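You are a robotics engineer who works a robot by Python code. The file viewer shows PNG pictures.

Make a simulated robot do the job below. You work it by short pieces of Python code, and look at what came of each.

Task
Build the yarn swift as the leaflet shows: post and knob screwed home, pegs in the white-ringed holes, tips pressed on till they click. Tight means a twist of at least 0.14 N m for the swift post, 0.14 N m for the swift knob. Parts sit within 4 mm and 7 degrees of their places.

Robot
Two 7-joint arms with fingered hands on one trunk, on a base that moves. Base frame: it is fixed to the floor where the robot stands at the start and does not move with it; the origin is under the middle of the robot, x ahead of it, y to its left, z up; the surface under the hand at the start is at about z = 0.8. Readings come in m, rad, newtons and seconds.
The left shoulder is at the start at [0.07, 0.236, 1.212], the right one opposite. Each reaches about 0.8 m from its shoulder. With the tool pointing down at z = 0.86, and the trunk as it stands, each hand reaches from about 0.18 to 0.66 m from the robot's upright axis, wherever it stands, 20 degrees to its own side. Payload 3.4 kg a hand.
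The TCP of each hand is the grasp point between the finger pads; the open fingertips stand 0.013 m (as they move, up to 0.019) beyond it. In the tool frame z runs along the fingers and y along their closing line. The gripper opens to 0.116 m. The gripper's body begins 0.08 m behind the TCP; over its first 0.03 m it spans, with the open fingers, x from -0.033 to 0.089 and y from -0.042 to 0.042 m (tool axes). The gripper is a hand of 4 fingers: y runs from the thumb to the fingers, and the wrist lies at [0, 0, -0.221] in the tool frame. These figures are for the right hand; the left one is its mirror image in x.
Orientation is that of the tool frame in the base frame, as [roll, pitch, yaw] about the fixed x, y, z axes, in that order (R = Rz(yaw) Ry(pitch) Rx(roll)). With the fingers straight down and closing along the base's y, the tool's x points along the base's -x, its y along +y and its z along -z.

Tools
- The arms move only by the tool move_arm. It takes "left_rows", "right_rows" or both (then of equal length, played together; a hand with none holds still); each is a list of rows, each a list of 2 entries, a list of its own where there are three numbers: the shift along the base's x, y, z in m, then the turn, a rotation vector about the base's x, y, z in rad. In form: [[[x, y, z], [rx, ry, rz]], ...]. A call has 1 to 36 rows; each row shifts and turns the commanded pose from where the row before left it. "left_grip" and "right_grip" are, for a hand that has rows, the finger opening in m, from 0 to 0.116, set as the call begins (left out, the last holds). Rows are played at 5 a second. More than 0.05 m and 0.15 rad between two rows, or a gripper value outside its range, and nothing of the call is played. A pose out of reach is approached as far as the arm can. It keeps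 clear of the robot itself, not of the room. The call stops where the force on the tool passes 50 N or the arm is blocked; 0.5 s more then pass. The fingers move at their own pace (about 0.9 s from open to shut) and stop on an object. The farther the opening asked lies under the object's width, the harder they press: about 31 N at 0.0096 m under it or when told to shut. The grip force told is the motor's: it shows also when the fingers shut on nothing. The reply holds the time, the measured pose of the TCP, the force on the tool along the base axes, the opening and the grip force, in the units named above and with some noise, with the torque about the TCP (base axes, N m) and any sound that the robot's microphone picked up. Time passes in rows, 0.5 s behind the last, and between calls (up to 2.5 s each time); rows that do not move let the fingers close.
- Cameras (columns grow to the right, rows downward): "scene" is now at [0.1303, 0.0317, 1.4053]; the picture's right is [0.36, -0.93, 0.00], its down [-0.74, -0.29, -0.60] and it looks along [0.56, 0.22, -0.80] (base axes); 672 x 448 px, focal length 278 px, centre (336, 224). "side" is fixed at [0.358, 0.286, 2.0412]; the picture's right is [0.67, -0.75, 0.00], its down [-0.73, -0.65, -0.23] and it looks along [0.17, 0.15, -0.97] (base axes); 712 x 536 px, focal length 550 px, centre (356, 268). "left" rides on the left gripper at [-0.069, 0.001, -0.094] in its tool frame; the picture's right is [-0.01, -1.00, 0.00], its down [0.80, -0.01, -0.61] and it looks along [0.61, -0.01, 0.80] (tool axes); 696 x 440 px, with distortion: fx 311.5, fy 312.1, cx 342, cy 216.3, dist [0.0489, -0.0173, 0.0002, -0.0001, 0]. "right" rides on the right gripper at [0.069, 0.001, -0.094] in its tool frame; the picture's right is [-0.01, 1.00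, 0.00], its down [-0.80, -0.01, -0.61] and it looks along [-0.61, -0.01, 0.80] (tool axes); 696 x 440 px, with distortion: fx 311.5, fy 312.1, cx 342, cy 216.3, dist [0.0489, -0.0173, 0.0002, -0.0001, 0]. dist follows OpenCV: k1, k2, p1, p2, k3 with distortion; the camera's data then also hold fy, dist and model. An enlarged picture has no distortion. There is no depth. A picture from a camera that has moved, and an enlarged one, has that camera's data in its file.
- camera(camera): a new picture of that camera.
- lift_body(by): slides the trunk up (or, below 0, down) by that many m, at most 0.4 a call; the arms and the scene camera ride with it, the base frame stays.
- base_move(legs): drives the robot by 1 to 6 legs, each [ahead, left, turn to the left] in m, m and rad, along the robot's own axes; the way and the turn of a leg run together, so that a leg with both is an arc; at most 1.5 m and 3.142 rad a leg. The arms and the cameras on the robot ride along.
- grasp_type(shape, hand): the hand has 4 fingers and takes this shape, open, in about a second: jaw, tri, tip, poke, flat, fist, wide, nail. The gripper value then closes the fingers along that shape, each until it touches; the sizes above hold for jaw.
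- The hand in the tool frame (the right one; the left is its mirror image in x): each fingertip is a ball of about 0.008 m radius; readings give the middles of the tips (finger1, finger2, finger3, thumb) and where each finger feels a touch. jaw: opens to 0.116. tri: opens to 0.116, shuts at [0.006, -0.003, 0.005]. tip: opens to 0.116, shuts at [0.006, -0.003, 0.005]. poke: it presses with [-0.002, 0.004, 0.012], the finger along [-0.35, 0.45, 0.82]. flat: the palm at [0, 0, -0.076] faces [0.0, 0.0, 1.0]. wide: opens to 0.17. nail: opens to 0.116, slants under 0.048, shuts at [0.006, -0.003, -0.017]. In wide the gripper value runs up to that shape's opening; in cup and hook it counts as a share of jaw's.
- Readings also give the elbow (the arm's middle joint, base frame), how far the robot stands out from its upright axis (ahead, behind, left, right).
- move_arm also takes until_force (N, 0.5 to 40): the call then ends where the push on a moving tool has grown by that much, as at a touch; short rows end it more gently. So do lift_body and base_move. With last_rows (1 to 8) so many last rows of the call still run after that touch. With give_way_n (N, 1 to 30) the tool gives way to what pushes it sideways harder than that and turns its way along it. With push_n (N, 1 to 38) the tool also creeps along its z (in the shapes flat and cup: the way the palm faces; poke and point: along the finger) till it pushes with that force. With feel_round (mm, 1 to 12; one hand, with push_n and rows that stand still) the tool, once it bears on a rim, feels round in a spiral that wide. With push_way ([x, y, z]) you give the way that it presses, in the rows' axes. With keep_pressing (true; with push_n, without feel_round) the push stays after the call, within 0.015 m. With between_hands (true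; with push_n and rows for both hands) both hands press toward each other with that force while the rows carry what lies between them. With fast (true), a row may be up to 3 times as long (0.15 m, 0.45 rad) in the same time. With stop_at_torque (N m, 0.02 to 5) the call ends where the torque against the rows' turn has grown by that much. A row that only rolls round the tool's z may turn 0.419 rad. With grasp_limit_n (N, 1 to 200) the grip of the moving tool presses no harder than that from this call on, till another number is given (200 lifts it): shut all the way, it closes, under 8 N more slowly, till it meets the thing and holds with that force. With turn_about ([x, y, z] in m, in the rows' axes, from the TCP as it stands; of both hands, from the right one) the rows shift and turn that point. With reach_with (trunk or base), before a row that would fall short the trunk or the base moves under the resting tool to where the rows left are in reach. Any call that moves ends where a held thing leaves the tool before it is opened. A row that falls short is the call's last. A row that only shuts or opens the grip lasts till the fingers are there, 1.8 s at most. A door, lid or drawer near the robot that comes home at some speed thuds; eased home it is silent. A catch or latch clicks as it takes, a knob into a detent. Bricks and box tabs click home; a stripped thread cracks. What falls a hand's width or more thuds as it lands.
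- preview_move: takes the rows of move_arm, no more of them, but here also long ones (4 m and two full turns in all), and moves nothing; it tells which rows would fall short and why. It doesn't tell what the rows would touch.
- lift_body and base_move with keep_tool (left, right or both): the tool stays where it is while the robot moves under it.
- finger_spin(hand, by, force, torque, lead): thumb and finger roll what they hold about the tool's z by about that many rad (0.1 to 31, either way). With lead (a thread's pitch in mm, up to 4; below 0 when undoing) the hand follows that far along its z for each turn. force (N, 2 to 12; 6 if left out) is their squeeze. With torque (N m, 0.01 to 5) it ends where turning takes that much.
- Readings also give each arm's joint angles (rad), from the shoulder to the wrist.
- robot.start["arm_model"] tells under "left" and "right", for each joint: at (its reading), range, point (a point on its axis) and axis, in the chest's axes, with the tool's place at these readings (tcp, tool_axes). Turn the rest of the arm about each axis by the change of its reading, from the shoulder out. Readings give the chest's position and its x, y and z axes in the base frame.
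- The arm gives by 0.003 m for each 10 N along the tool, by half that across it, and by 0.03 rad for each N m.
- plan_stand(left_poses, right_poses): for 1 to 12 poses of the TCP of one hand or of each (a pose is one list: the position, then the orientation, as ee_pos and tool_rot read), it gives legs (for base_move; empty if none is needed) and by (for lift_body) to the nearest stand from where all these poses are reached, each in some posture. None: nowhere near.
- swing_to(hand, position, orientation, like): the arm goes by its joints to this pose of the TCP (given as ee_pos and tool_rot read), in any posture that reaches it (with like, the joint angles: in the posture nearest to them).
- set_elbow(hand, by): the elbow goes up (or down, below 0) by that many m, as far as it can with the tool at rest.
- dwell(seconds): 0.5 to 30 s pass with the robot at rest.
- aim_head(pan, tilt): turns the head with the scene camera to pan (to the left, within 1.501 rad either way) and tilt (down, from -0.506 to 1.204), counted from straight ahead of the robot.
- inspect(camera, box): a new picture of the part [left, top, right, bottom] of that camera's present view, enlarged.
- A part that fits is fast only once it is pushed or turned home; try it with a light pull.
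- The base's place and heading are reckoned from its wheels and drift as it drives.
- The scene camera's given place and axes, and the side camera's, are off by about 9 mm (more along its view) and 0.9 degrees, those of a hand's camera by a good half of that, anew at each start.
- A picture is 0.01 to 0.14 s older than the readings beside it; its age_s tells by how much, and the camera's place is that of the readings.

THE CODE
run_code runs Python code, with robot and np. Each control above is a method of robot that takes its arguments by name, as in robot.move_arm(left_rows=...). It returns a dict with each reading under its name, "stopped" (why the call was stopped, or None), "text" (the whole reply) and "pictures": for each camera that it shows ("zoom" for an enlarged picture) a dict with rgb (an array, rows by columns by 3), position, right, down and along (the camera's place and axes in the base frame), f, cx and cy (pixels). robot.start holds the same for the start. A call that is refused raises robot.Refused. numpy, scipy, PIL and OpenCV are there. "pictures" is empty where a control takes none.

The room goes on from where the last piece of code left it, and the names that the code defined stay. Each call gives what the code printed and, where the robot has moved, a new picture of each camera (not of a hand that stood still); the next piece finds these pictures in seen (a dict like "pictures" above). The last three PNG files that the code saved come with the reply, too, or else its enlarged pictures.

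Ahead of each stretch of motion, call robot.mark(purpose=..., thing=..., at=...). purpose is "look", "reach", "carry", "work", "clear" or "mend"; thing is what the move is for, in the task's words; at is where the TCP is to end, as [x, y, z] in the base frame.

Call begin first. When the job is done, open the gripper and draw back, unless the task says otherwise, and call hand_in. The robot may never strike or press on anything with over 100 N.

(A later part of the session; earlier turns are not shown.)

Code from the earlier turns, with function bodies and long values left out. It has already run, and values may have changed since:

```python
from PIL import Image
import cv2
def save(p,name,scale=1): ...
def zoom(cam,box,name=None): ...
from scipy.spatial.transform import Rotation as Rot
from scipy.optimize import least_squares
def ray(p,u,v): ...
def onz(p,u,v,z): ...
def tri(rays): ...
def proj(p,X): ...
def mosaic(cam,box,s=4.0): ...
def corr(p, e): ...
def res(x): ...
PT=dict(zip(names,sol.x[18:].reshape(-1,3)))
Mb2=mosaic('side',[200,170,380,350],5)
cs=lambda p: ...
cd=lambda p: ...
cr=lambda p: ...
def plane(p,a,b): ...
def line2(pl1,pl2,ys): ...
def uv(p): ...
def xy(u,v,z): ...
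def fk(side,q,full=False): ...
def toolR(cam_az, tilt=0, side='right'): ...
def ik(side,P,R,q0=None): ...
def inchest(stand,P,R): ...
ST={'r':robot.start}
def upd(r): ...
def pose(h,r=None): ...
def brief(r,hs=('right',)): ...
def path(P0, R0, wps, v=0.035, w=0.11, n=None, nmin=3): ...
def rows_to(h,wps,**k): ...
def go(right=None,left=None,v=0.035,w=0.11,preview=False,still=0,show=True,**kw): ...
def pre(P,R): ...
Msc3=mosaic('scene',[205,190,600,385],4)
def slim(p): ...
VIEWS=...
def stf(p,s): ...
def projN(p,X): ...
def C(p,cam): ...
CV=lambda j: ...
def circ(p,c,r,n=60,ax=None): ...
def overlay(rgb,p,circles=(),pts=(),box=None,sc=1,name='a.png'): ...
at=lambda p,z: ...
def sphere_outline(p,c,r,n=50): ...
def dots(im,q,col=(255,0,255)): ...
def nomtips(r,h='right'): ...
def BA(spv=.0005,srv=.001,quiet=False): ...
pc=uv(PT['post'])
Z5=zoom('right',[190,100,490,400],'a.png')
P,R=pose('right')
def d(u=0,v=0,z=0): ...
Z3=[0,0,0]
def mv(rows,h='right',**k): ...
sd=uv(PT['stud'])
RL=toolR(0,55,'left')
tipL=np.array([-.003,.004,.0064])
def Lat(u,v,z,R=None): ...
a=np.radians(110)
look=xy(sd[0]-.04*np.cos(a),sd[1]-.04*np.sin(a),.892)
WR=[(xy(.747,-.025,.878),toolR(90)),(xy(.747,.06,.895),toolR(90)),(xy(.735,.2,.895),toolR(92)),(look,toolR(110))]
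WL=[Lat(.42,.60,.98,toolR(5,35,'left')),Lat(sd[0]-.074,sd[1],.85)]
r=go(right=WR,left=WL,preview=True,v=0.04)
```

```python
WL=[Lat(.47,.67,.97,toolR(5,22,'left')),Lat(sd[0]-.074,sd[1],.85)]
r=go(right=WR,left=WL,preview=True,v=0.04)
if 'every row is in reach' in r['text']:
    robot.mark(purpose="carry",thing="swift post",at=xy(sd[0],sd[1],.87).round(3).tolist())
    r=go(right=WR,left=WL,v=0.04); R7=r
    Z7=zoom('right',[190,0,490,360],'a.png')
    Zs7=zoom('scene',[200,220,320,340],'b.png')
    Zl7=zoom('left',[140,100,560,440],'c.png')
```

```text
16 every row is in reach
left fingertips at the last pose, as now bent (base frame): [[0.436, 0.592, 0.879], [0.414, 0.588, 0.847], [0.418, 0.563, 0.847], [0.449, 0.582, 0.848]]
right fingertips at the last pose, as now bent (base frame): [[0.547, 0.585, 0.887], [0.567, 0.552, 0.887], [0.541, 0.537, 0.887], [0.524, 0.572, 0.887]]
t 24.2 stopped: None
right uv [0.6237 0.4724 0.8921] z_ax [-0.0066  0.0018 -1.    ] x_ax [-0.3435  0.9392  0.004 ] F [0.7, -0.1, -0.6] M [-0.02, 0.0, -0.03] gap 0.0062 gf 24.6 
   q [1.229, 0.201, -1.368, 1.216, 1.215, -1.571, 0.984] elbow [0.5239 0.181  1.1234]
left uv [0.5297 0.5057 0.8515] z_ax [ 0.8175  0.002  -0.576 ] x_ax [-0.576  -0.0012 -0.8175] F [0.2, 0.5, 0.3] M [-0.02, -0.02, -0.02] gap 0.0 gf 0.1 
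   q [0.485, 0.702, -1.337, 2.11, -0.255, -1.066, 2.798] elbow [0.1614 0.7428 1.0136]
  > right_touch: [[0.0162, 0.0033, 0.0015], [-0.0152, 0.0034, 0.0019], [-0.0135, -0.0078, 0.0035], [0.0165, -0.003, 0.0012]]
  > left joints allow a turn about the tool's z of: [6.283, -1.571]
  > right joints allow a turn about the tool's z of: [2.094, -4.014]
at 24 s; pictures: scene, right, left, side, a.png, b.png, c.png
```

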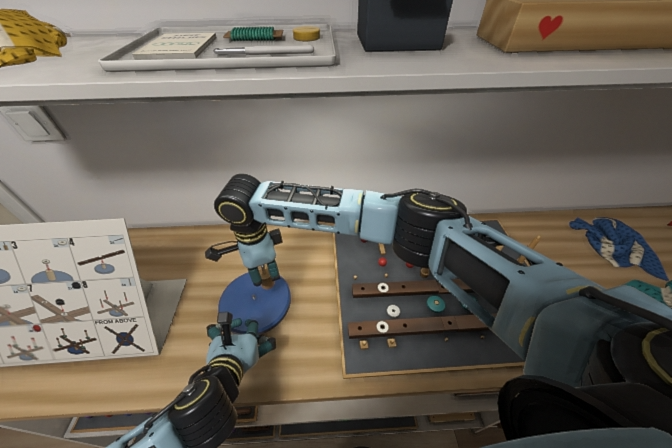

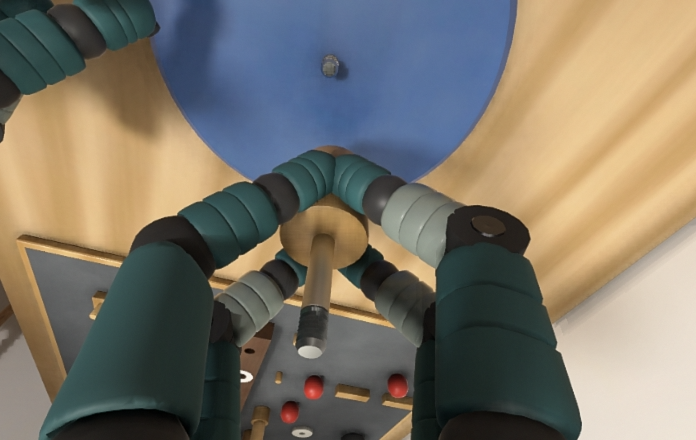

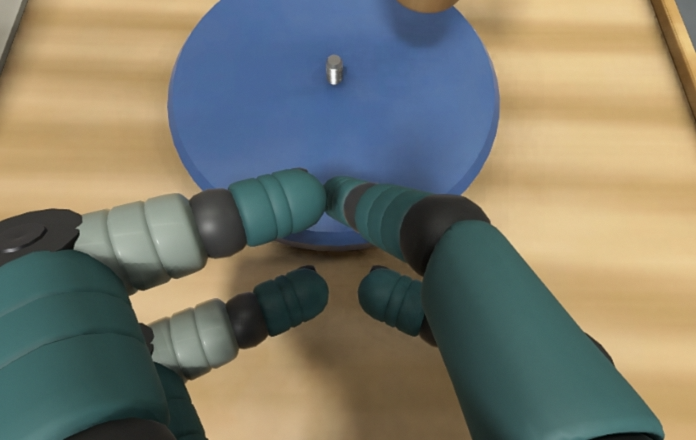

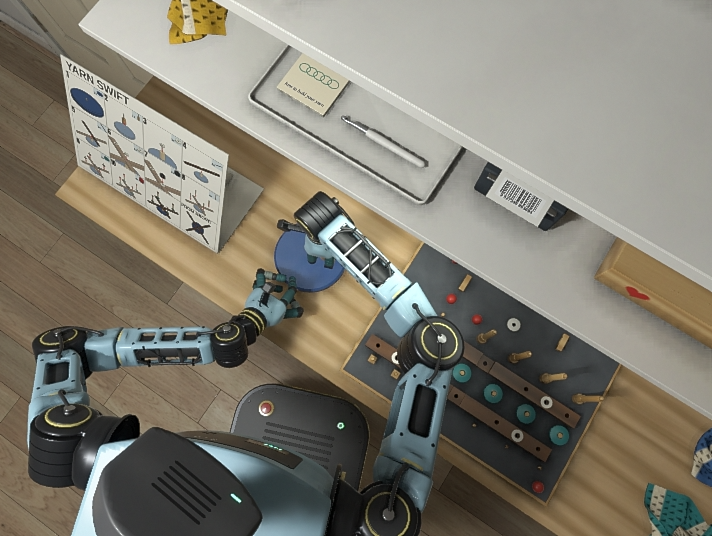

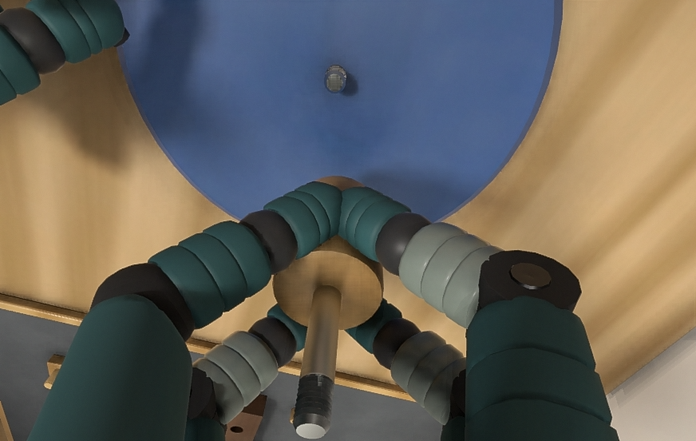

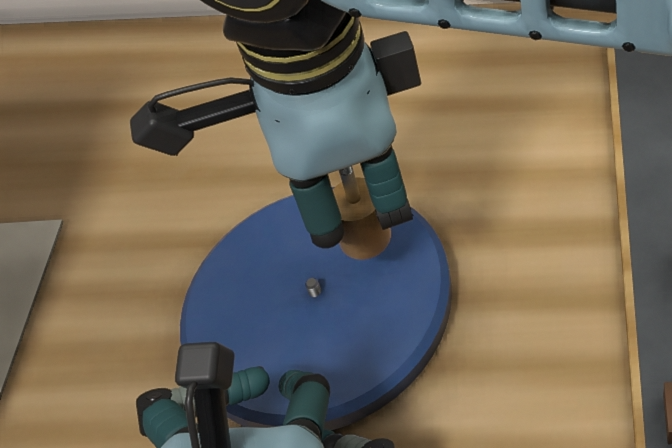

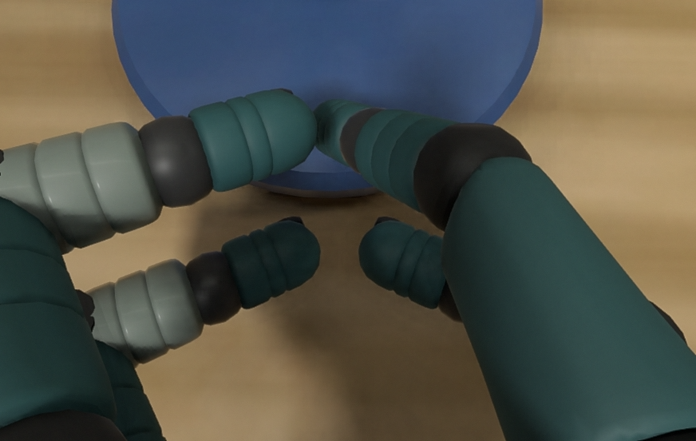

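```python
print(R7['right_fingertips'],R7['left_fingertips'])
Zs7=zoom('scene',[225,250,300,310],'b.png')
Z7b=zoom('right',[230,130,430,380],'a.png')
Zl7=zoom('left',[290,0,490,126],'c.png')
```

```text
[[0.0192, 0.007, 0.0023], [-0.0179, 0.0059, 0.0015], [-0.0189, -0.009, 0.0037], [0.0203, -0.0046, 0.0007]] [[-0.0191, 0.0125, -0.0215], [0.0189, 0.0127, -0.0213], [0.0186, -0.0127, -0.0213], [-0.0009, -0.0001, 0.0066]]
at 24 s; pictures: b.png, a.png, c.png
```

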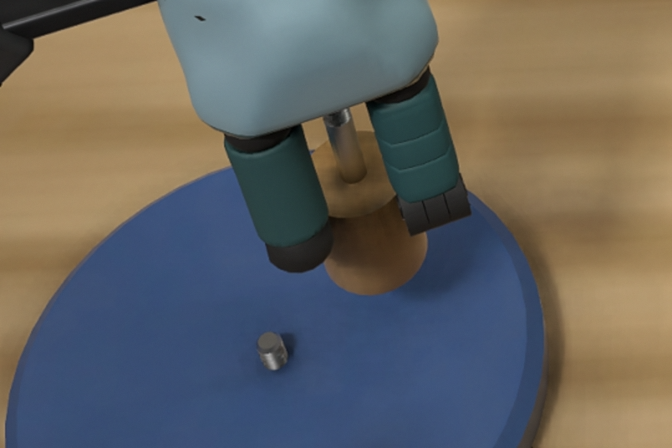

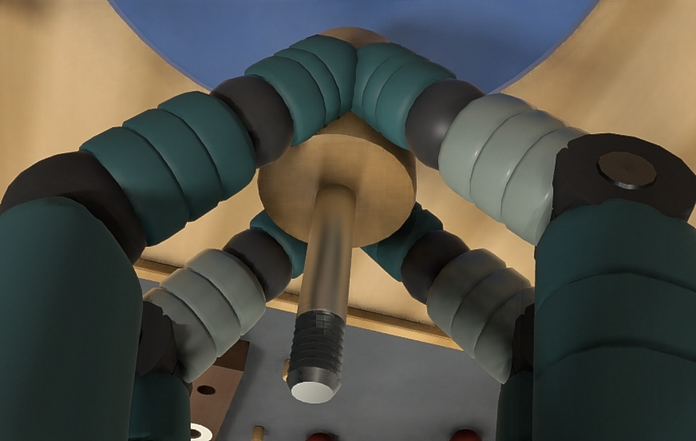

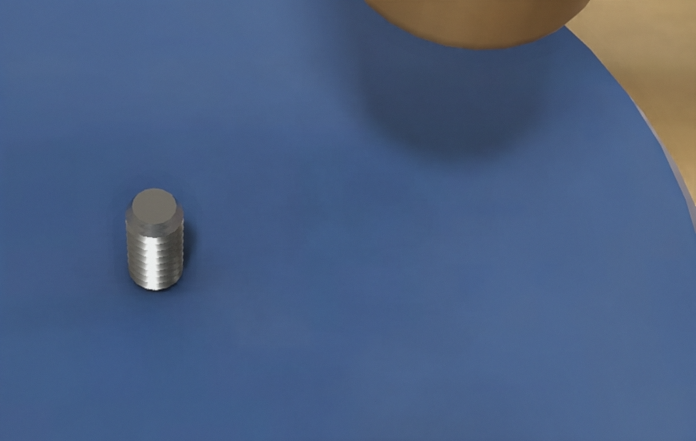

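```python
P,R=pose('right',R7)
ch,cS=C(Z7b,'right'),C(Zs7,'scene')
X,e=tri([ray(ch,337,181),ray(cS,353,177)]);print('wood top in tool',R.T@(X-P),e)
def ring3(c,ax,r,n=80):
    ax=ax/np.linalg.norm(ax);a=np.cross(ax,[1,0.1,0]);a/=np.linalg.norm(a);b=np.cross(ax,a);t=np.linspace(0,2*np.pi,n)
    return c+r*(np.outer(np.cos(t),a)+np.outer(np.sin(t),b))
def cres(p,c,ax,r,px):
    # distance (px) of picked edge pixels to projected circle
    q=projN(p,ring3(c,ax,r,720));cen=q.mean(0);out=[]
    for a in px:
        dd=np.linalg.norm(q-a,axis=1);i=dd.argmin();t=q[(i+1)%719]-q[i-1];n=np.array([t[1],-t[0]]);n/=np.linalg.norm(n)
        if n@(q[i]-cen)<0:n=-n
        out.append(n@(np.array(a)-q[i]))
    return np.array(out)
def f(x):
    c=P+R@x[:3];ax=R@np.array([x[3],x[4],-1]);ax/=np.linalg.norm(ax);r=x[5]
    return np.r_[(projN(ch,np.array([c+ax*.040]))[0]-[313,392])/1.5,cres(ch,c,ax,r,[(258,180),(416,185),(375,243),(345,116),(275,218)])/1.5,
      (projN(cS,np.array([c]))[0]-[353,177])/4,cres(cS,c-ax*.045,ax,r,[(375,294),(427,245),(324,258)])/3,cres(ch,c-ax*.045,ax,r,[(352,27)])/1.5,(r-.0155)/.0003]
s=least_squares(f,[0,0,-.006,0,0,.0155],x_scale=.001);print(s.x,np.round(s.fun,1))
x=s.x;axT=np.array([x[3],x[4],-1]);axT/=np.linalg.norm(axT);botT=x[:3]-axT*.045;print('bottom in tool',botT,'lean deg',np.degrees(np.arccos(-axT[2])))
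S1,e=tri([ray(C(Z7,'right'),335.5,83),ray(cS,269.5,342.5)]);print('stud',uv(S1),e,uv(onz(C(Z7,'right'),335.5,83,.832)))
print('left sees',uv(onz(Zl7,154,206,.832)))
```

```text
wood top in tool [-0.0006 -0.0003 -0.0057] [0.0005, 0.0005]
[ 0.0022 -0.0001 -0.0116  0.0345 -0.0263  0.0154] [ 0.3 -4.2 -0.7 -1.4 -0.8  5.9 -2.6 -3.4 -1.9  1.1  2.2 -0.9 -2.3 -0.4]
bottom in tool [0.0006 0.0011 0.0333] lean deg 2.48661361654567
stud [0.6103 0.509  0.8302] [0.0001, 0.0001] [0.6103 0.5094 0.832 ]
left sees [0.6142 0.5095 0.832 ]
at 24 s; pictures: none, as the robot has not moved
```

```python
c5=CV(10);up=np.array([0,0,1.]);pc=PT['post']
def f5(x):
    return np.r_[cres(c5,at(pc,x[0]),up,x[1],np.array([(416,288),(608,290),(512,224),(470,354),(550,354)])/1.5),cres(c5,at(pc,x[2]),up,x[1],np.array([(512,97)])/1.5)]
s=least_squares(f5,[.85,.0155,.806],x_scale=.001);print(s.x,s.fun,pc)
zt,rp,zb=s.x;Lp=pc[2]-zt;Lw=zt-zb
def f(x):
    c=P+R@x[:3];ax=R@np.array([x[3],x[4],-1]);ax/=np.linalg.norm(ax);r=rp
    return np.r_[(projN(ch,np.array([c+ax*Lp]))[0]-[313,392])/1.5,cres(ch,c,ax,r,[(258,180),(416,185),(375,243),(275,218)])/1.5,
      (projN(cS,np.array([c]))[0]-[353,177])/4,cres(cS,c-ax*Lw,ax,r,[(375,294),(427,245),(324,258)])/3,cres(ch,c-ax*Lw,ax,r,[(352,27)])/1.5]
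s=least_squares(f,[0,0,-.006,0,0],x_scale=.001);print(s.x,np.round(s.fun,1))
x=s.x;axT=np.array([x[3],x[4],-1]);axT/=np.linalg.norm(axT);botT=x[:3]-axT*Lw;print('bottom in tool',botT,'lean deg',np.degrees(np.arccos(-axT[2])))
c=P+R@x[:3];ax=R@axT
for nm,Z,cc in(('a',Z7b,ch),('b',Zs7,cS)):
    im=cv2.resize(Z['rgb'],None,fx=1.5,fy=1.5)
    for k,rr in((0,rp),(-Lw,rp),(Lp,.003)): dots(im,projN(cc,ring3(c+ax*k,ax,rr,50))*1.5)
    save(im,nm+'.png')
```

```text
[0.8516 0.015  0.8088] [ 0.8824  2.5343 -2.0842 -0.6698 -1.6625 -0.    ] [0.7429 0.0791 0.8917]
[-0.0006 -0.0004 -0.0095 -0.0204 -0.0313] [ 0.3 -0.7  2.   2.2  0.8 -1.1 -0.7 -1.4  1.4  2.1 -0.3  0.4]
bottom in tool [0.0003 0.001  0.0333] lean deg 2.1426145394281337
at 24 s; pictures: a.png, b.png
```

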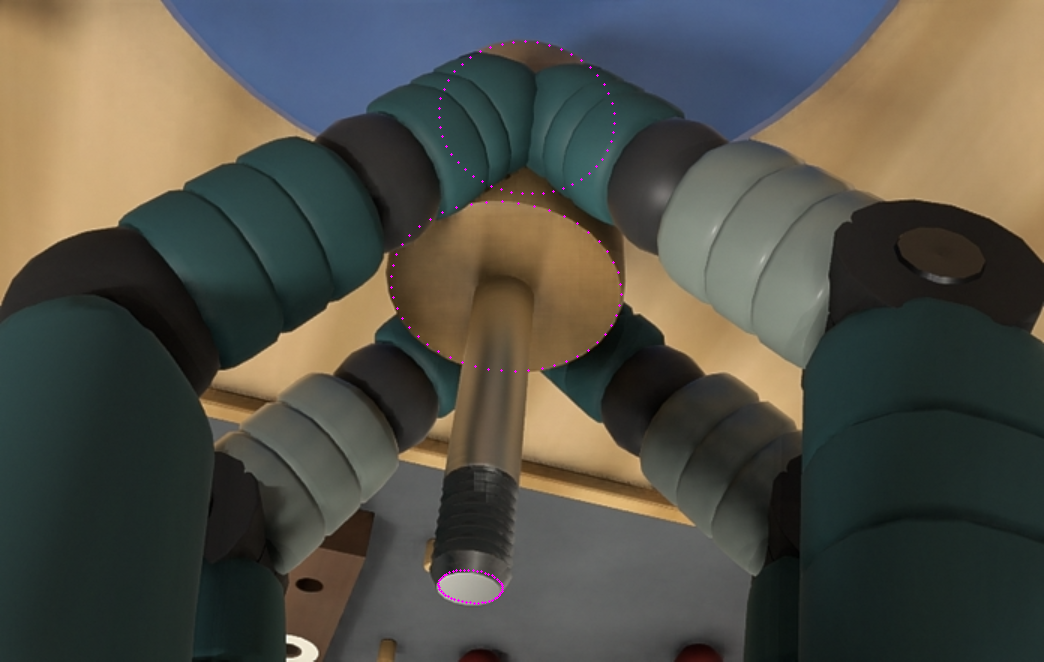

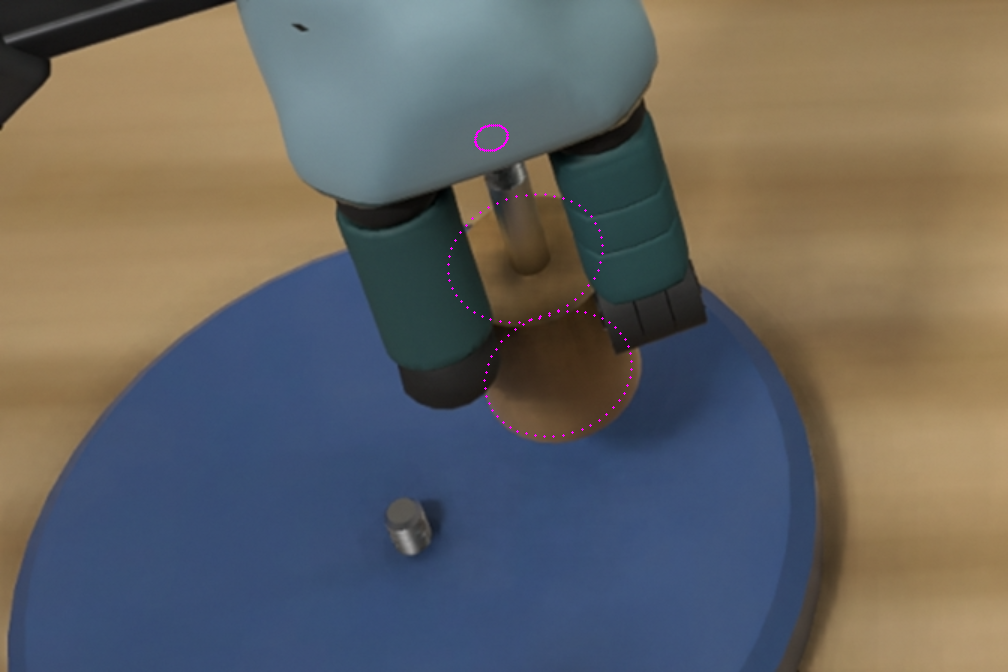

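```python
SD=np.array([.6103,.5092,.8315]); botT=np.array([.0001,.0008,.0345])
def align(R,axT):
    a=R@axT;w=np.cross(a,[0,0,1.]);return Rot.from_rotvec(w/np.linalg.norm(w)*np.arcsin(np.linalg.norm(w))).as_matrix()@R
def holdpose(target,az,offT,axT=None):
    R=toolR(az)
    if axT is not None:R=align(R,axT)
    return (xy(*target)-R@offT,R)
RL=toolR(0,63,'left'); tipL=np.array([-.001,0,.0066])
WR=[holdpose((.616,.495,.850),185,botT,axT),holdpose((SD[0],SD[1],.837),265,botT,axT)]
WL=[Lat(.530,SD[1],.838),Lat(SD[0]-.072,SD[1],.831)]
r=go(right=WR,left=WL,w=0.145,preview=True)
if 'every row is in reach' in r['text']:
    r=go(right=WR,left=WL,w=0.145)
    robot.mark(purpose="work",thing="swift base",at=Lat(SD[0]-.072,SD[1],.826)[0].round(3).tolist())
    r=mv([[Z3,Z3]]*5,'left',push_n=10,push_way=[0,0,-1],keep_pressing=True); print(r['left_fingertips'])
    R8=r;Zs8=zoom('scene',[215,262,295,322],'b.png');Zl8=zoom('left',[240,0,440,126],'a.png')
```

```text
21 every row is in reach
left fingertips at the last pose, as now bent (base frame): [[0.434, 0.595, 0.859], [0.417, 0.592, 0.825], [0.421, 0.567, 0.825], [0.452, 0.584, 0.831]]
right fingertips at the last pose, as now bent (base frame): [[0.521, 0.576, 0.869], [0.518, 0.614, 0.869], [0.533, 0.615, 0.868], [0.531, 0.575, 0.87]]
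t 29.2 stopped: None
right uv [0.6107 0.5084 0.8706] z_ax [ 0.0256  0.0218 -0.9994] x_ax [-0.0877 -0.9959 -0.024 ] F [0.8, -0.7, -0.6] M [0.0, 0.02, 0.0] gap 0.0061 gf 24.9 
   q [1.312, 0.094, -1.574, 1.114, 1.326, -1.405, -1.66] elbow [0.5217 0.212  1.1395]
left uv [0.5305 0.509  0.8333] z_ax [ 0.893  -0.0015 -0.45  ] x_ax [-0.45    0.0036 -0.893 ] F [-0.8, -1.2, 3.1] M [0.0, -0.02, 0.0] gap 0.0 gf 0.0 
   q [0.0, 0.555, -0.925, 2.011, -0.562, -0.756, 2.613] elbow [0.0817 0.6835 0.967 ]
  > left_touch: [-, -, -, [0.0055, -0.0016, 0.0118]]
  > right_touch: [[0.016, 0.0035, 0.0021], [-0.0154, 0.0035, 0.0012], [-0.0139, -0.0065, 0.0027], [0.0172, -0.0034, 0.0009]]
  > left joints allow a turn about the tool's z of: [6.283, -1.571]
  > right joints allow a turn about the tool's z of: [5.061, -1.222]
t 30.4 stopped: None
left uv [0.5296 0.5089 0.8325] z_ax [ 0.8948 -0.0047 -0.4465] x_ax [-0.4464  0.0031 -0.8948] F [-1.2, -0.5, 8.3] M [0.03, -0.08, -0.01] gap 0.0 gf 0.0 
   q [-0.003, 0.552, -0.922, 2.004, -0.571, -0.745, 2.618] elbow [0.0836 0.6811 0.9637]
  > left_mean force: [-0.99, -0.24, 6.79]
  > left_touch: [-, -, -, [0.006, -0.0013, 0.0118]]
  > right_mean force: [-0.05, -0.06, -0.78]
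  > right_touch: [[0.0159, 0.0029, 0.002], [-0.0159, 0.0044, 0.0023], [-0.0141, -0.0069, 0.0033], [0.0178, -0.0032, 0.0013]]
  > left joints allow a turn about the tool's z of: [6.283, -1.571]
[[-0.0191, 0.0125, -0.0215], [0.0189, 0.0127, -0.0213], [0.0186, -0.0127, -0.0213], [-0.0009, 0.0013, 0.0047]]
at 30 s; pictures: scene, right, left, side, b.png, a.png
```

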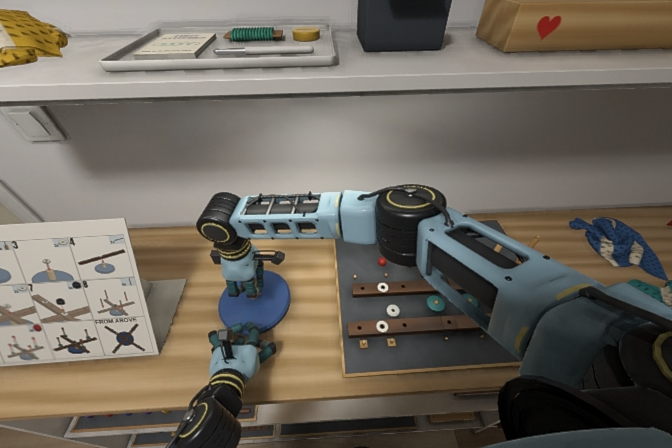

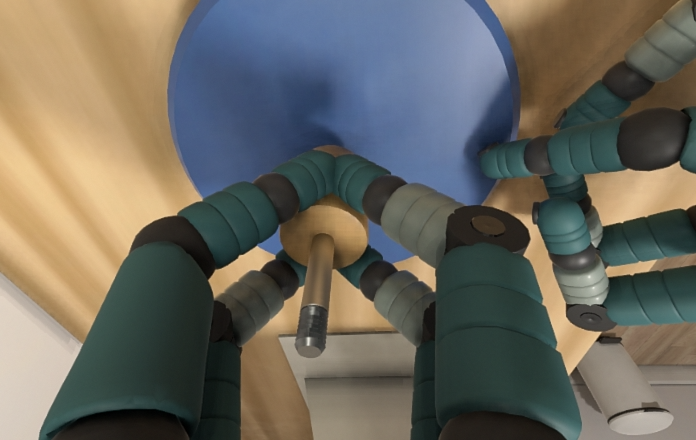

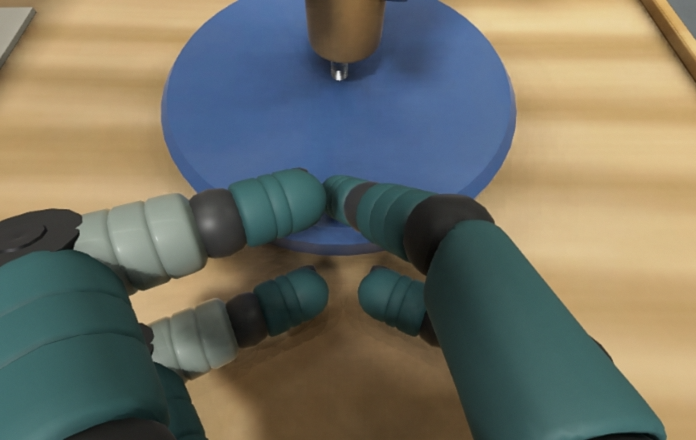

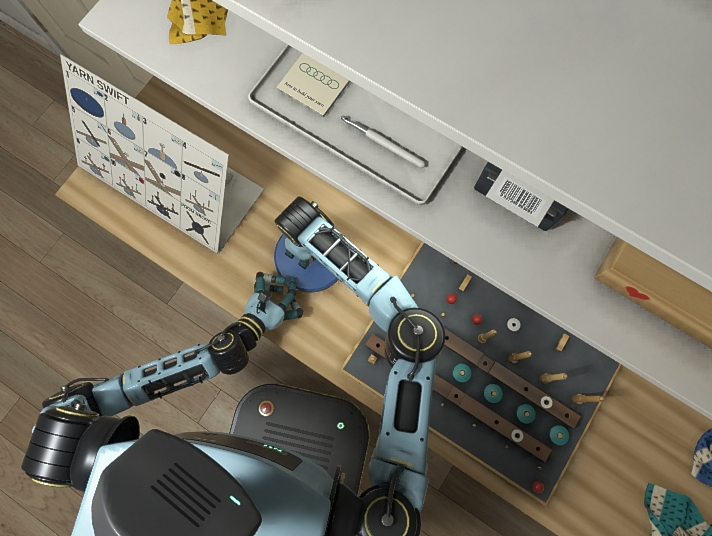

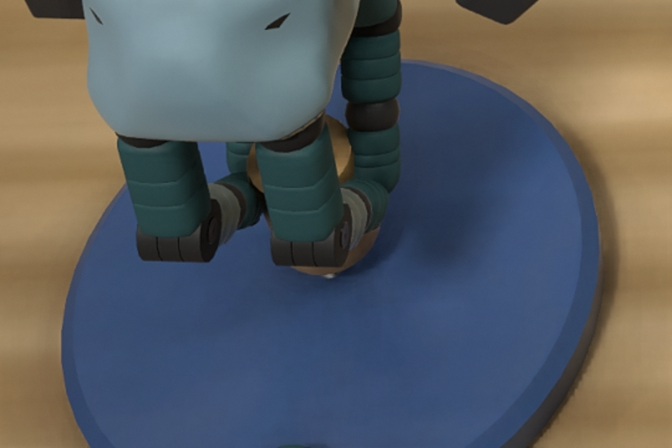

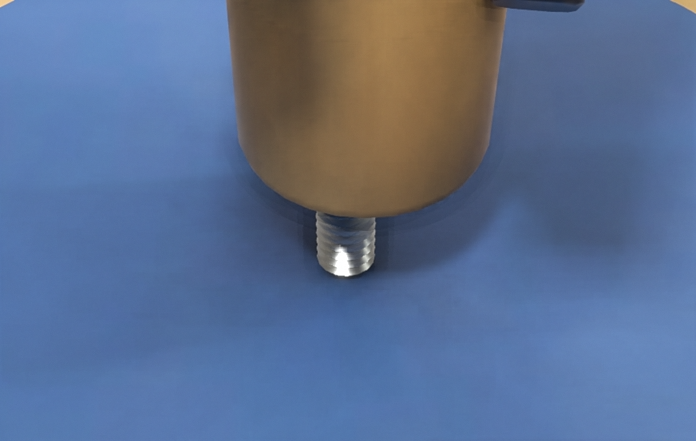

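```python
from scipy.ndimage import map_coordinates, gaussian_filter
UP=np.array([0,0,1.])
def edges(p,rgb,c,r,score,ax=UP,win=12,n=120,sign=-1,thr=0.25,arc=None):
    # edge points near the projected circle; score falls going outward when sign=-1
    S=gaussian_filter(score(rgb.astype(float)),0.8);q=projN(p,ring3(np.array(c),ax,r,n+1))[:-1];cen=projN(p,np.array([c]))[0];out=[];st=[]
    for i in range(n):
        t=q[(i+1)%n]-q[i-1];nn=np.array([t[1],-t[0]]);nn/=np.linalg.norm(nn)
        if nn@(q[i]-cen)<0:nn=-nn
        if arc is not None and not arc(q[i],nn):continue
        k=np.arange(-win,win+.01,.25);pp=q[i]+np.outer(k,nn)
        if pp[:,0].min()<2 or pp[:,1].min()<2 or pp[:,0].max()>S.shape[1]-3 or pp[:,1].max()>S.shape[0]-3:continue
        g=sign*np.gradient(map_coordinates(S,[pp[:,1],pp[:,0]],order=1));j=g.argmax()
        if 2<j<len(k)-3:
            w=np.clip(g[max(j-5,0):j+6]-g[j]*.5,0,None);out.append((pp[max(j-5,0):j+6]*w[:,None]).sum(0)/max(w.sum(),1e-9));st.append(g[j])
    out,st=np.array(out),np.array(st);return out[st>thr*np.percentile(st,80)]
def fitc(p,rgb,c,r,score,free='xy',ax=UP,wins=(14,5),**k):
    c=np.array(c,float)
    for win in wins:
        e=edges(p,rgb,c,r,score,ax,win,**k)
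        def un(x):
            return c+np.array([x[0],x[1],x[2] if 'z' in free else 0]),r+(x[3] if 'r' in free else 0)
        s=least_squares(lambda x:np.r_[cres(p,un(x)[0],ax,un(x)[1],e),x[2:]*.01],np.zeros(4),loss='cauchy',f_scale=.7,x_scale=.001,diff_step=None)
        c,r=un(s.x)
    return c,r,e,float(np.median(np.abs(s.fun[:-2])))
blue=lambda a:(a[...,2]-a[...,0])/(a.sum(2)+30)*255
def showfit(Z,p,fits,name,sc=1.5):
    im=cv2.resize(Z['rgb'],None,fx=sc,fy=sc,interpolation=cv2.INTER_CUBIC)
    for c,r,e,_ in fits:
        dots(im,(projN(p,ring3(c,UP,r,70))+.5)*sc-.5);dots(im,(e+.5)*sc-.5,(0,255,0))
    save(im,name)
Zr8=zoom('right',[140,0,560,266]);Zl8w=zoom('left',[130,0,550,266])
S0c=xy(SD[0],SD[1],.8145)
fr=fitc(C(Zr8,'right'),Zr8['rgb'],S0c,.085,blue,free='xyr',wins=(20,6));print('right sees disc',uv(fr[0]),fr[1],fr[3])
showfit(Zr8,C(Zr8,'right'),[fr],'a.png')
fs=fitc(CV(4),Mb2['rgb'],S0c,.085,blue,free='xyr');print('side sees disc',uv(fs[0]),fs[1],fs[3])
P,R=pose('right',R8);print('post bottom',uv(P+R@botT))
# left camera: stud base and post bottom
def f(x): return cres(Zl8,xy(x[0],x[1],.8185),UP,.004,[(317,252),(376,250),(346,277),(326,270),(367,269)])
s=least_squares(f,SD[:2],x_scale=.001);print('left: stud',s.x,s.fun)
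def f(x): return cres(Zl8,xy(x[0],x[1],x[2]),UP,.015,[(240,150),(489,150),(364,217),(290,199),(440,197)])
s=least_squares(f,[*SD[:2],.837],x_scale=.001);print('left: post',s.x,s.fun)
s=least_squares(lambda x:f([*x,.8365]),SD[:2],x_scale=.001);print('left: post',s.x,s.fun)
```

```text
right sees disc [0.607  0.5097 0.8145] 0.08533435979459805 0.2547170383272249
side sees disc [0.6096 0.5096 0.8145] 0.08483993083779988 0.10858223056557985
post bottom [0.611  0.5066 0.8364]
left: stud [0.6173 0.5079] [4.1494 4.9221 1.6586 1.2688 0.4224]
left: post [0.5984 0.5059 0.8521] [-0.231   0.6514  1.8885 -0.2051 -2.0338]
left: post [0.6178 0.5055] [15.866  16.8346 -1.6783  0.0821 -1.5969]
at 30 s; pictures: a.png
```

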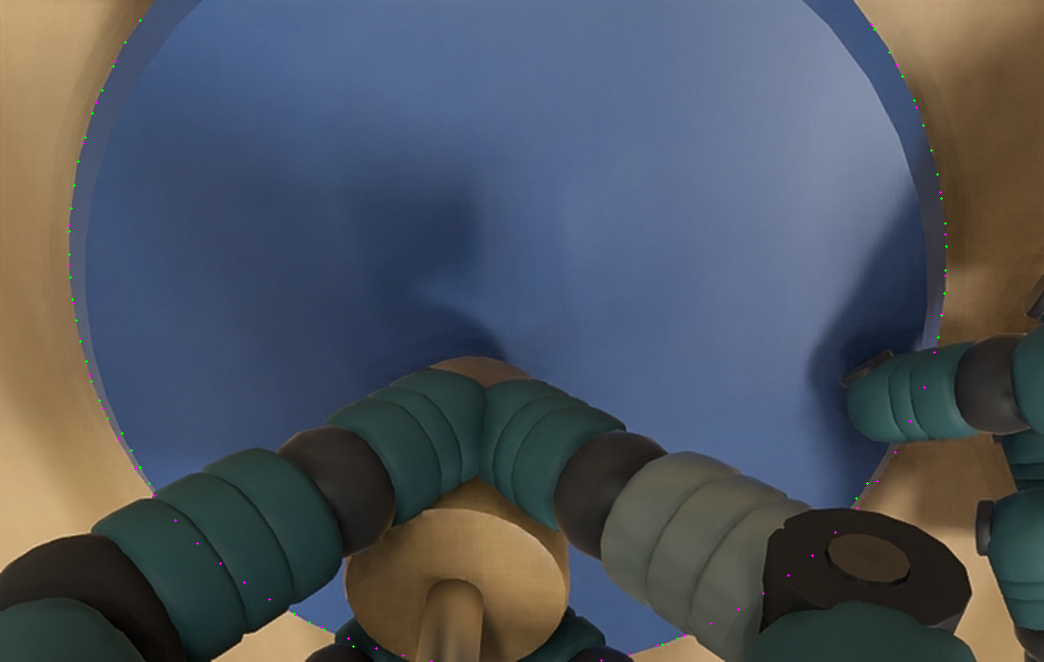

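```python
Zs=zoom('scene',[200,262,310,342]);cS=C(Zs,'scene')
fs=fitc(cS,Zs['rgb'],xy(.6096,.5096,.8145),.085,blue,arc=lambda q,n:n[1]<-0.2 or n[0]<-.9);print('scene disc',uv(fs[0]),fs[1],fs[3])
fs0=fitc(CV(7),Msc3['rgb'],xy(.6096,.5096,.8145),.085,blue,arc=lambda q,n:n[1]<-0.2 or n[0]<-.9);print('scene disc before',uv(fs0[0]),fs0[1],fs0[3])
Zd=zoom('side',[260,205,380,305]);fd=fitc(C(Zd,'side'),Zd['rgb'],S0c,.085,blue);print('side disc',uv(fd[0]),fd[3])
fr7=fitc(C(Z7,'right'),Z7['rgb'],S0c,.085,blue,free='xyr');print('right before',uv(fr7[0]),fr7[1],fr7[3])
cS8=C(Zs8,'scene')
im=overlay(Zs8['rgb'],cS8,[(P+R@botT,.015),(at(fs[0],.8185),.004)],box=[240,160,440,320],sc=5)
save(np.array(Image.fromarray(Zs8['rgb'][160:320,240:440]).resize((1000,800),Image.BICUBIC)),'b.png')
```

```text
scene disc [0.6103 0.5095 0.8145] 0.085 0.12448939932791923
scene disc before [0.6099 0.5096 0.8145] 0.085 0.11483598258714328
side disc [0.6099 0.5096 0.8145] 0.20888540369426467
right before [0.6096 0.5095 0.8145] 0.08529059200788983 0.15023770934057676
at 30 s; pictures: a.png, b.png
```

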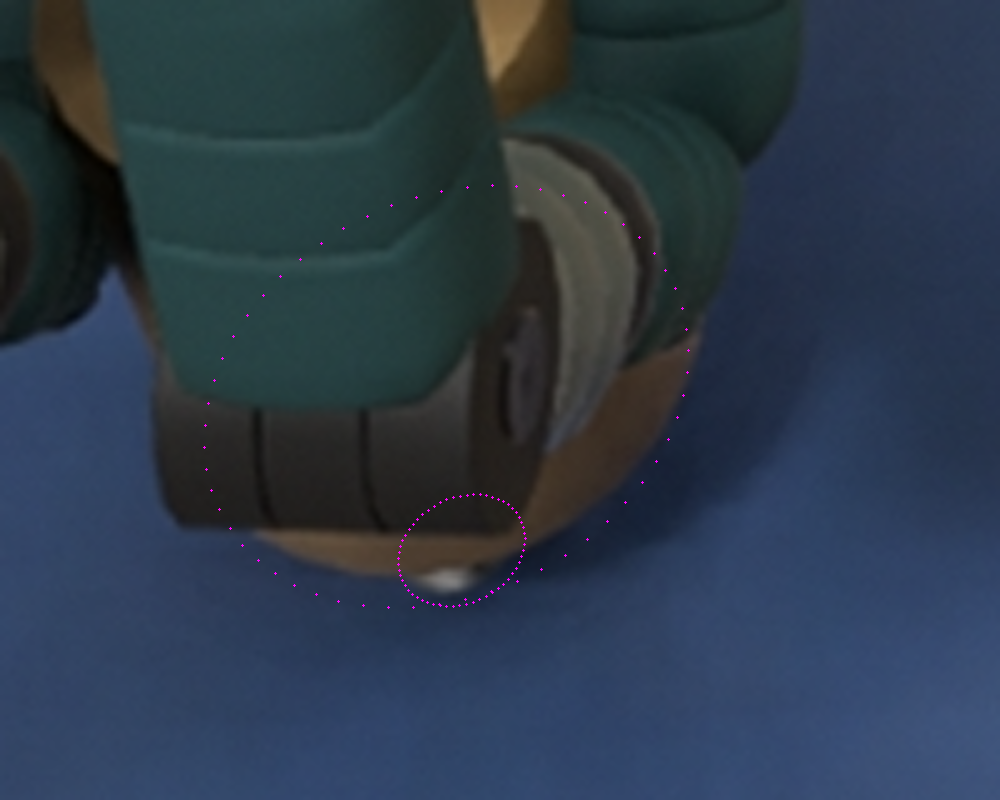

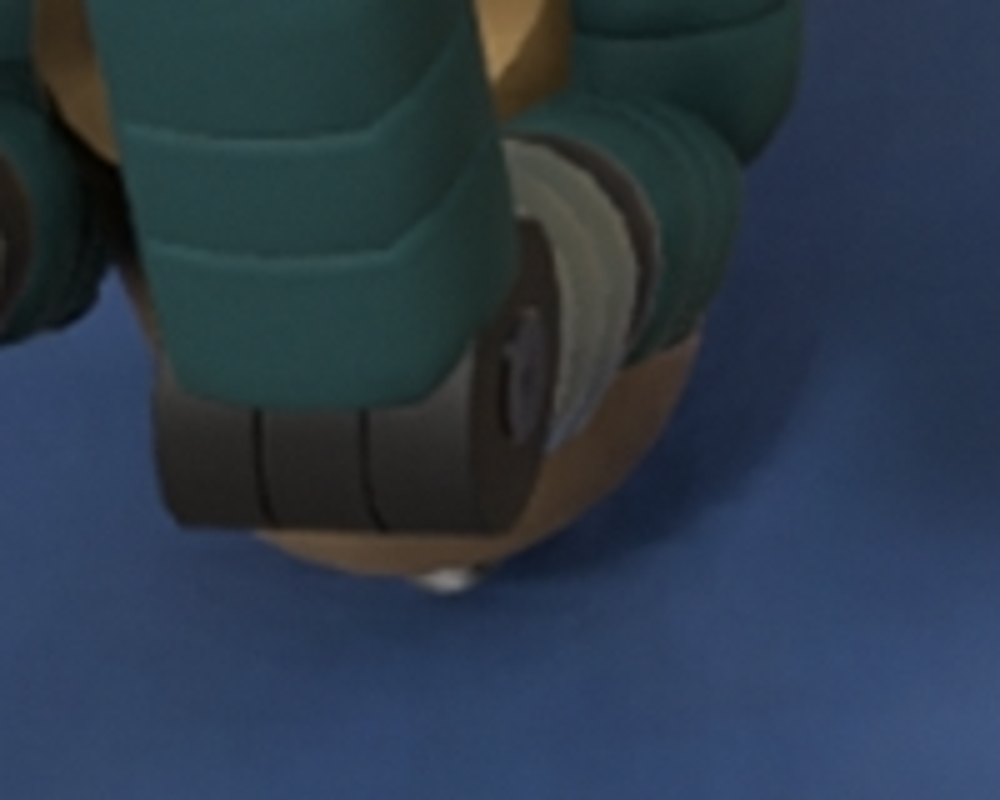

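```python
robot.mark(purpose="carry",thing="swift post",at=xy(.607,.511,.862).round(3).tolist())
r=mv([[d(-.0037,.0027,-.001),Z3],[d(0,0,-.002),Z3]]+[[d(0,0,-.002),Z3]]*6,until_force=3)
Zl=zoom('left',[240,0,440,126],'a.png')
def disc_in_hand(box=(140,0,560,266),z=.8145,show=None):
    Z=zoom('right',box);c=C(Z,'right');f=fitc(c,Z['rgb'],xy(SD[0],SD[1],z),.0853,blue,wins=(20,6))
    if show:showfit(Z,c,[f],show)
    return f[0],f[3]
c,e=disc_in_hand();P,R=pose('right');print(uv(c),e,uv(P+R@botT))
```

```text
t 32.5 stopped: stopped in row 8 (right hand): the force on the tool changed by as much as was asked; the commanded pose now lies on the row's line, as far along as the tool got
right uv [0.6059 0.5103 0.8622] z_ax [ 0.0255  0.0208 -0.9995] x_ax [-0.0877 -0.9959 -0.023 ] F [-3.2, -0.9, -1.0] M [-0.04, 0.0, -0.01] gap 0.0061 gf 25.1 
   q [1.295, 0.082, -1.58, 1.105, 1.312, -1.395, -1.655] elbow [0.5186 0.212  1.1351]
  > left_touch: [-, -, -, [0.0049, -0.0016, 0.0125]]
  > right_touch: [[0.0158, 0.0026, 0.0035], [-0.016, 0.0029, 0.0021], [-0.0143, -0.0076, 0.0028], [0.0177, -0.0036, 0.0008]]
  > right joints allow a turn about the tool's z of: [5.061, -1.222]
  > stopped in row 8 (right hand): the force on the tool changed by as much as was asked; the commanded pose now lies on the row's line, as far along as the tool got
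[0.6071 0.5091 0.8145] 0.7999379507361776 [0.606  0.511  0.8277]
at 33 s; pictures: scene, right, side, a.png
```

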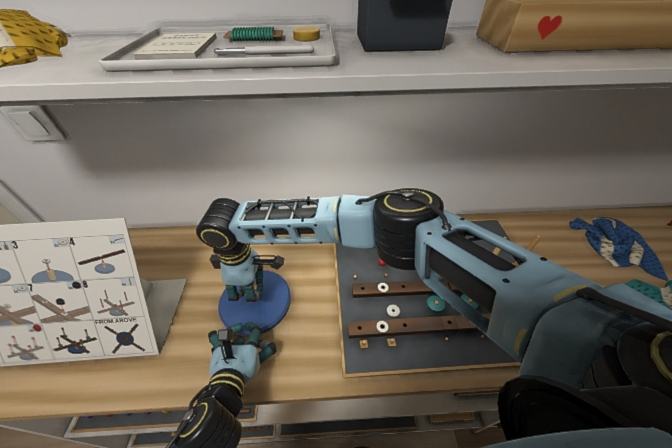

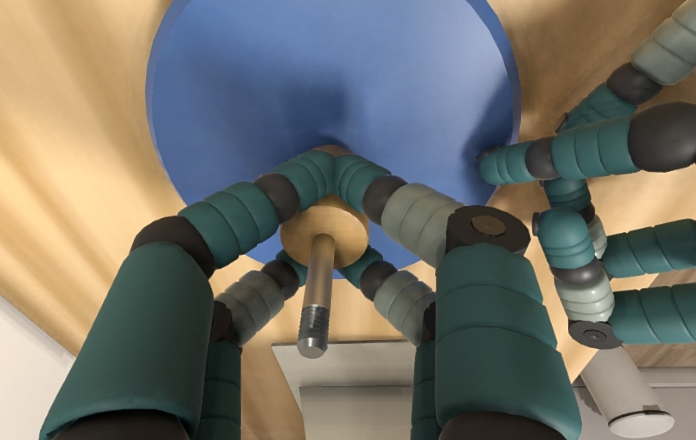

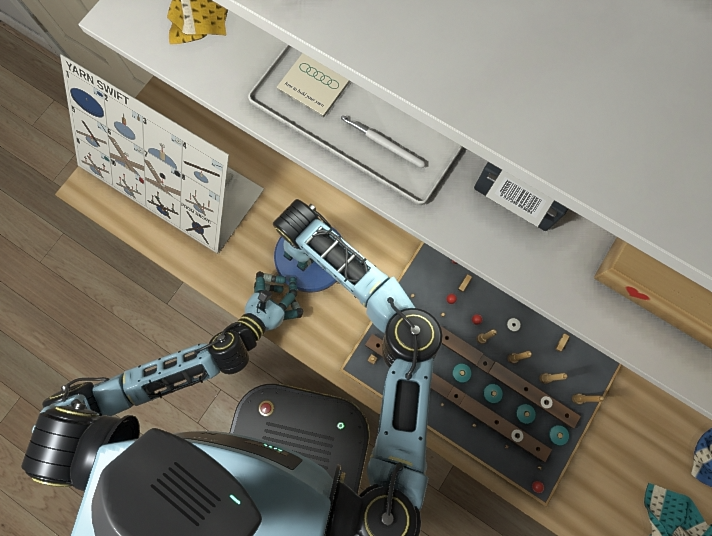

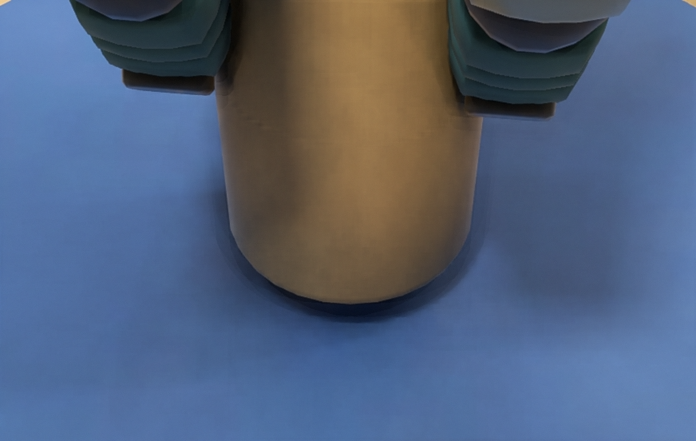

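```python
robot.mark(purpose="work",thing="swift post",at=xy(.606,.51,.853).round(3).tolist())
P,R=pose('right');ta=(R@botT).tolist()
r=mv([[Z3,Z3]]*3+[[Z3,[0,0,-.148]]]*14,push_n=5,push_way=[0,0,-1],turn_about=ta,stop_at_torque=0.15)
print(r['text'].split('head pan')[1])
Zl=zoom('left',[240,0,440,126],'a.png')
c,e=disc_in_hand(show='b.png');P,R=pose('right');print(uv(c),e,uv(P+R@botT))
```

```text
t 36.7 stopped: None
right uv [0.6096 0.5106 0.8609] z_ax [ 0.0061 -0.0324 -0.9995] x_ax [-0.8323  0.5539 -0.023 ] F [10.5, 3.4, 4.1] M [0.07, 0.06, 0.04] gap 0.0061 gf 24.4 
   q [1.182, -0.002, -1.37, 0.983, 1.121, -1.545, 0.326] elbow [0.502  0.232  1.1126]
  > left_touch: [-, -, -, [0.0074, -0.0027, 0.0125]]
  > right_touch: [[0.0158, 0.0029, 0.003], [-0.0147, 0.0046, 0.0017], [-0.0146, -0.007, 0.0026], [0.0169, -0.002, 0.0011]]
  > right joints allow a turn about the tool's z of: [2.793, -3.316]
, tilt: [-0.419, 0.799]
[0.61   0.5093 0.8145] 0.3903284848911874 [0.6102 0.5102 0.8264]
at 37 s; pictures: scene, right, side, a.png, b.png
```

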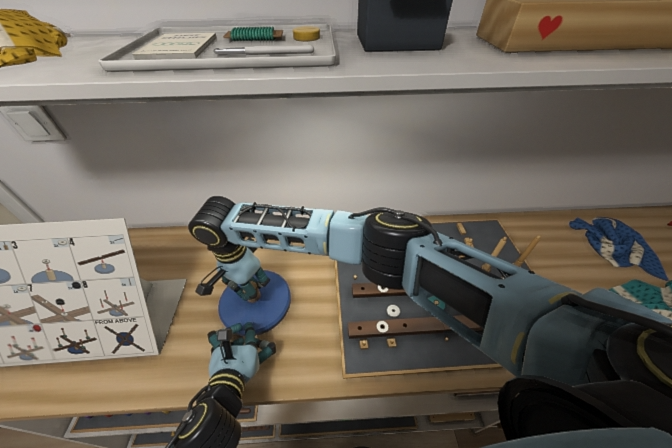

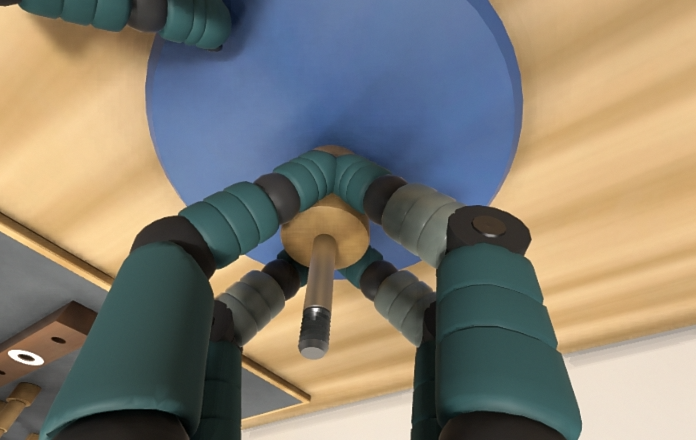

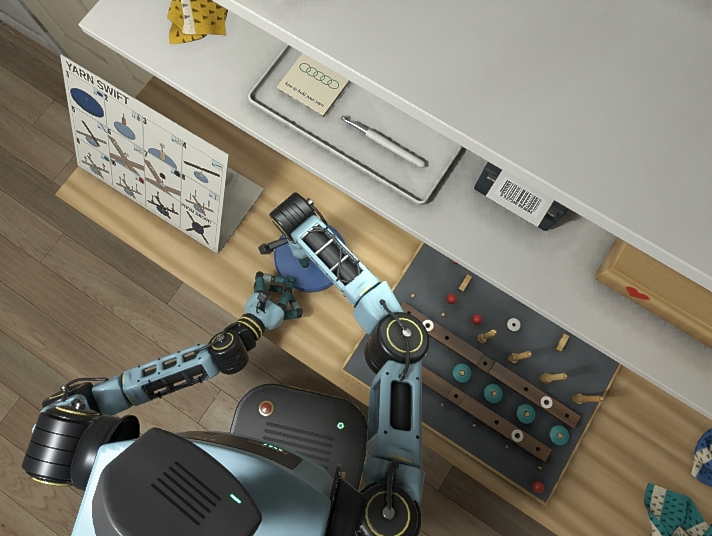

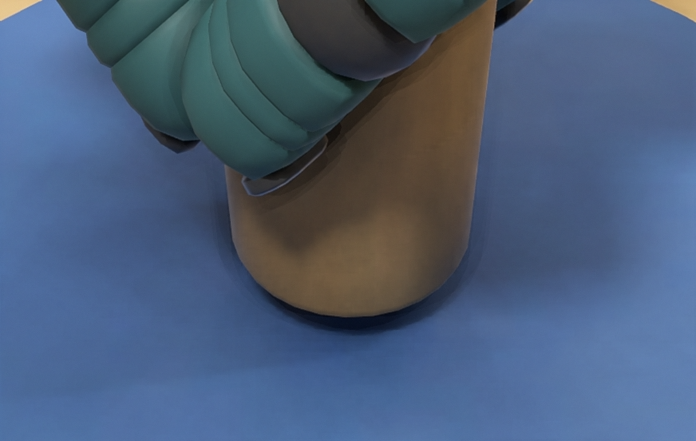

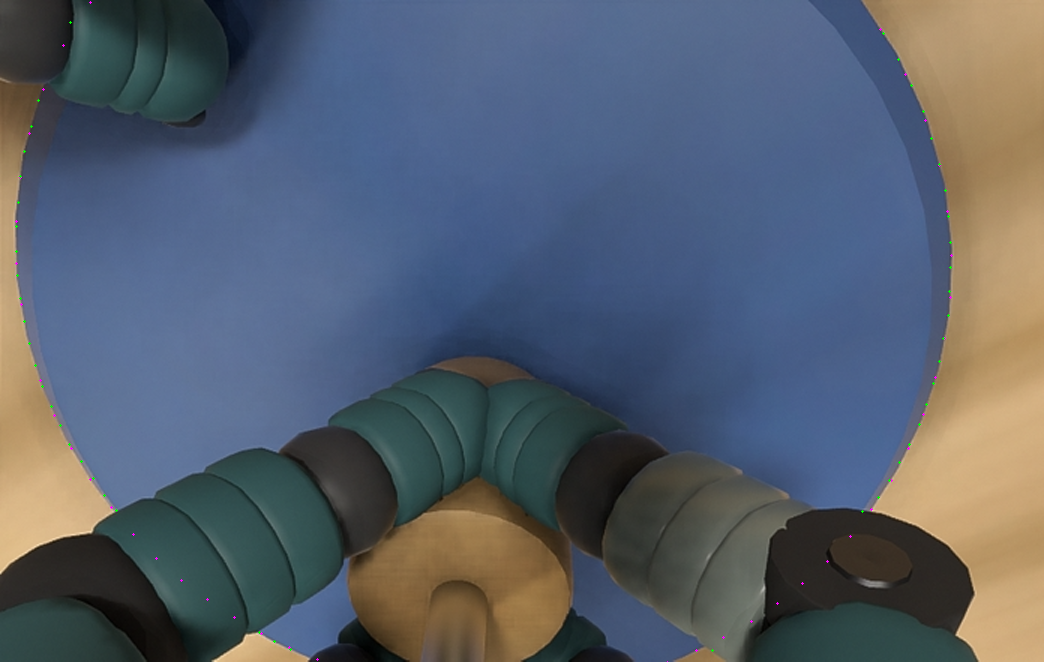

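```python
P,R=pose('right');ta=(R@botT).tolist()
r=mv([[d(.003,0,0),Z3]]+[[Z3,[0,0,-.148]]]*16+[[Z3,Z3]]*2,push_n=4,push_way=[0,0,-1],give_way_n=3,turn_about=ta,stop_at_torque=0.15)
Zl=zoom('left',[240,0,440,126],'a.png')
c,e=disc_in_hand();P,R=pose('right');print(uv(c),e,uv(P+R@botT))
```

```text
t 40.8 stopped: None
right uv [0.6084 0.5067 0.8607] z_ax [-0.0243  0.0204 -0.9995] x_ax [ 0.9819  0.1882 -0.02  ] F [-4.0, -3.8, 3.7] M [-0.01, -0.04, 0.04] gap 0.0061 gf 25.2 
   q [0.984, -0.023, -1.019, 1.028, 0.817, -1.656, 2.578] elbow [0.4826 0.2246 1.0712]
  > left_mean force: [0.75, -0.92, 10.48]
  > left_touch: [-, -, -, [0.0066, -0.0027, 0.0123]]
  > right_mean force: [-2.86, -3.64, 3.3]
  > right_touch: [[0.016, 0.0031, 0.0037], [-0.0152, 0.004, 0.0024], [-0.0145, -0.0074, 0.0025], [0.0167, -0.0018, 0.0007]]
  > right joints allow a turn about the tool's z of: [0.524, -5.585]
[0.6056 0.5072 0.8145] 1.4097813503061118 [0.6078 0.5066 0.8262]
at 41 s; pictures: scene, right, side, a.png
```

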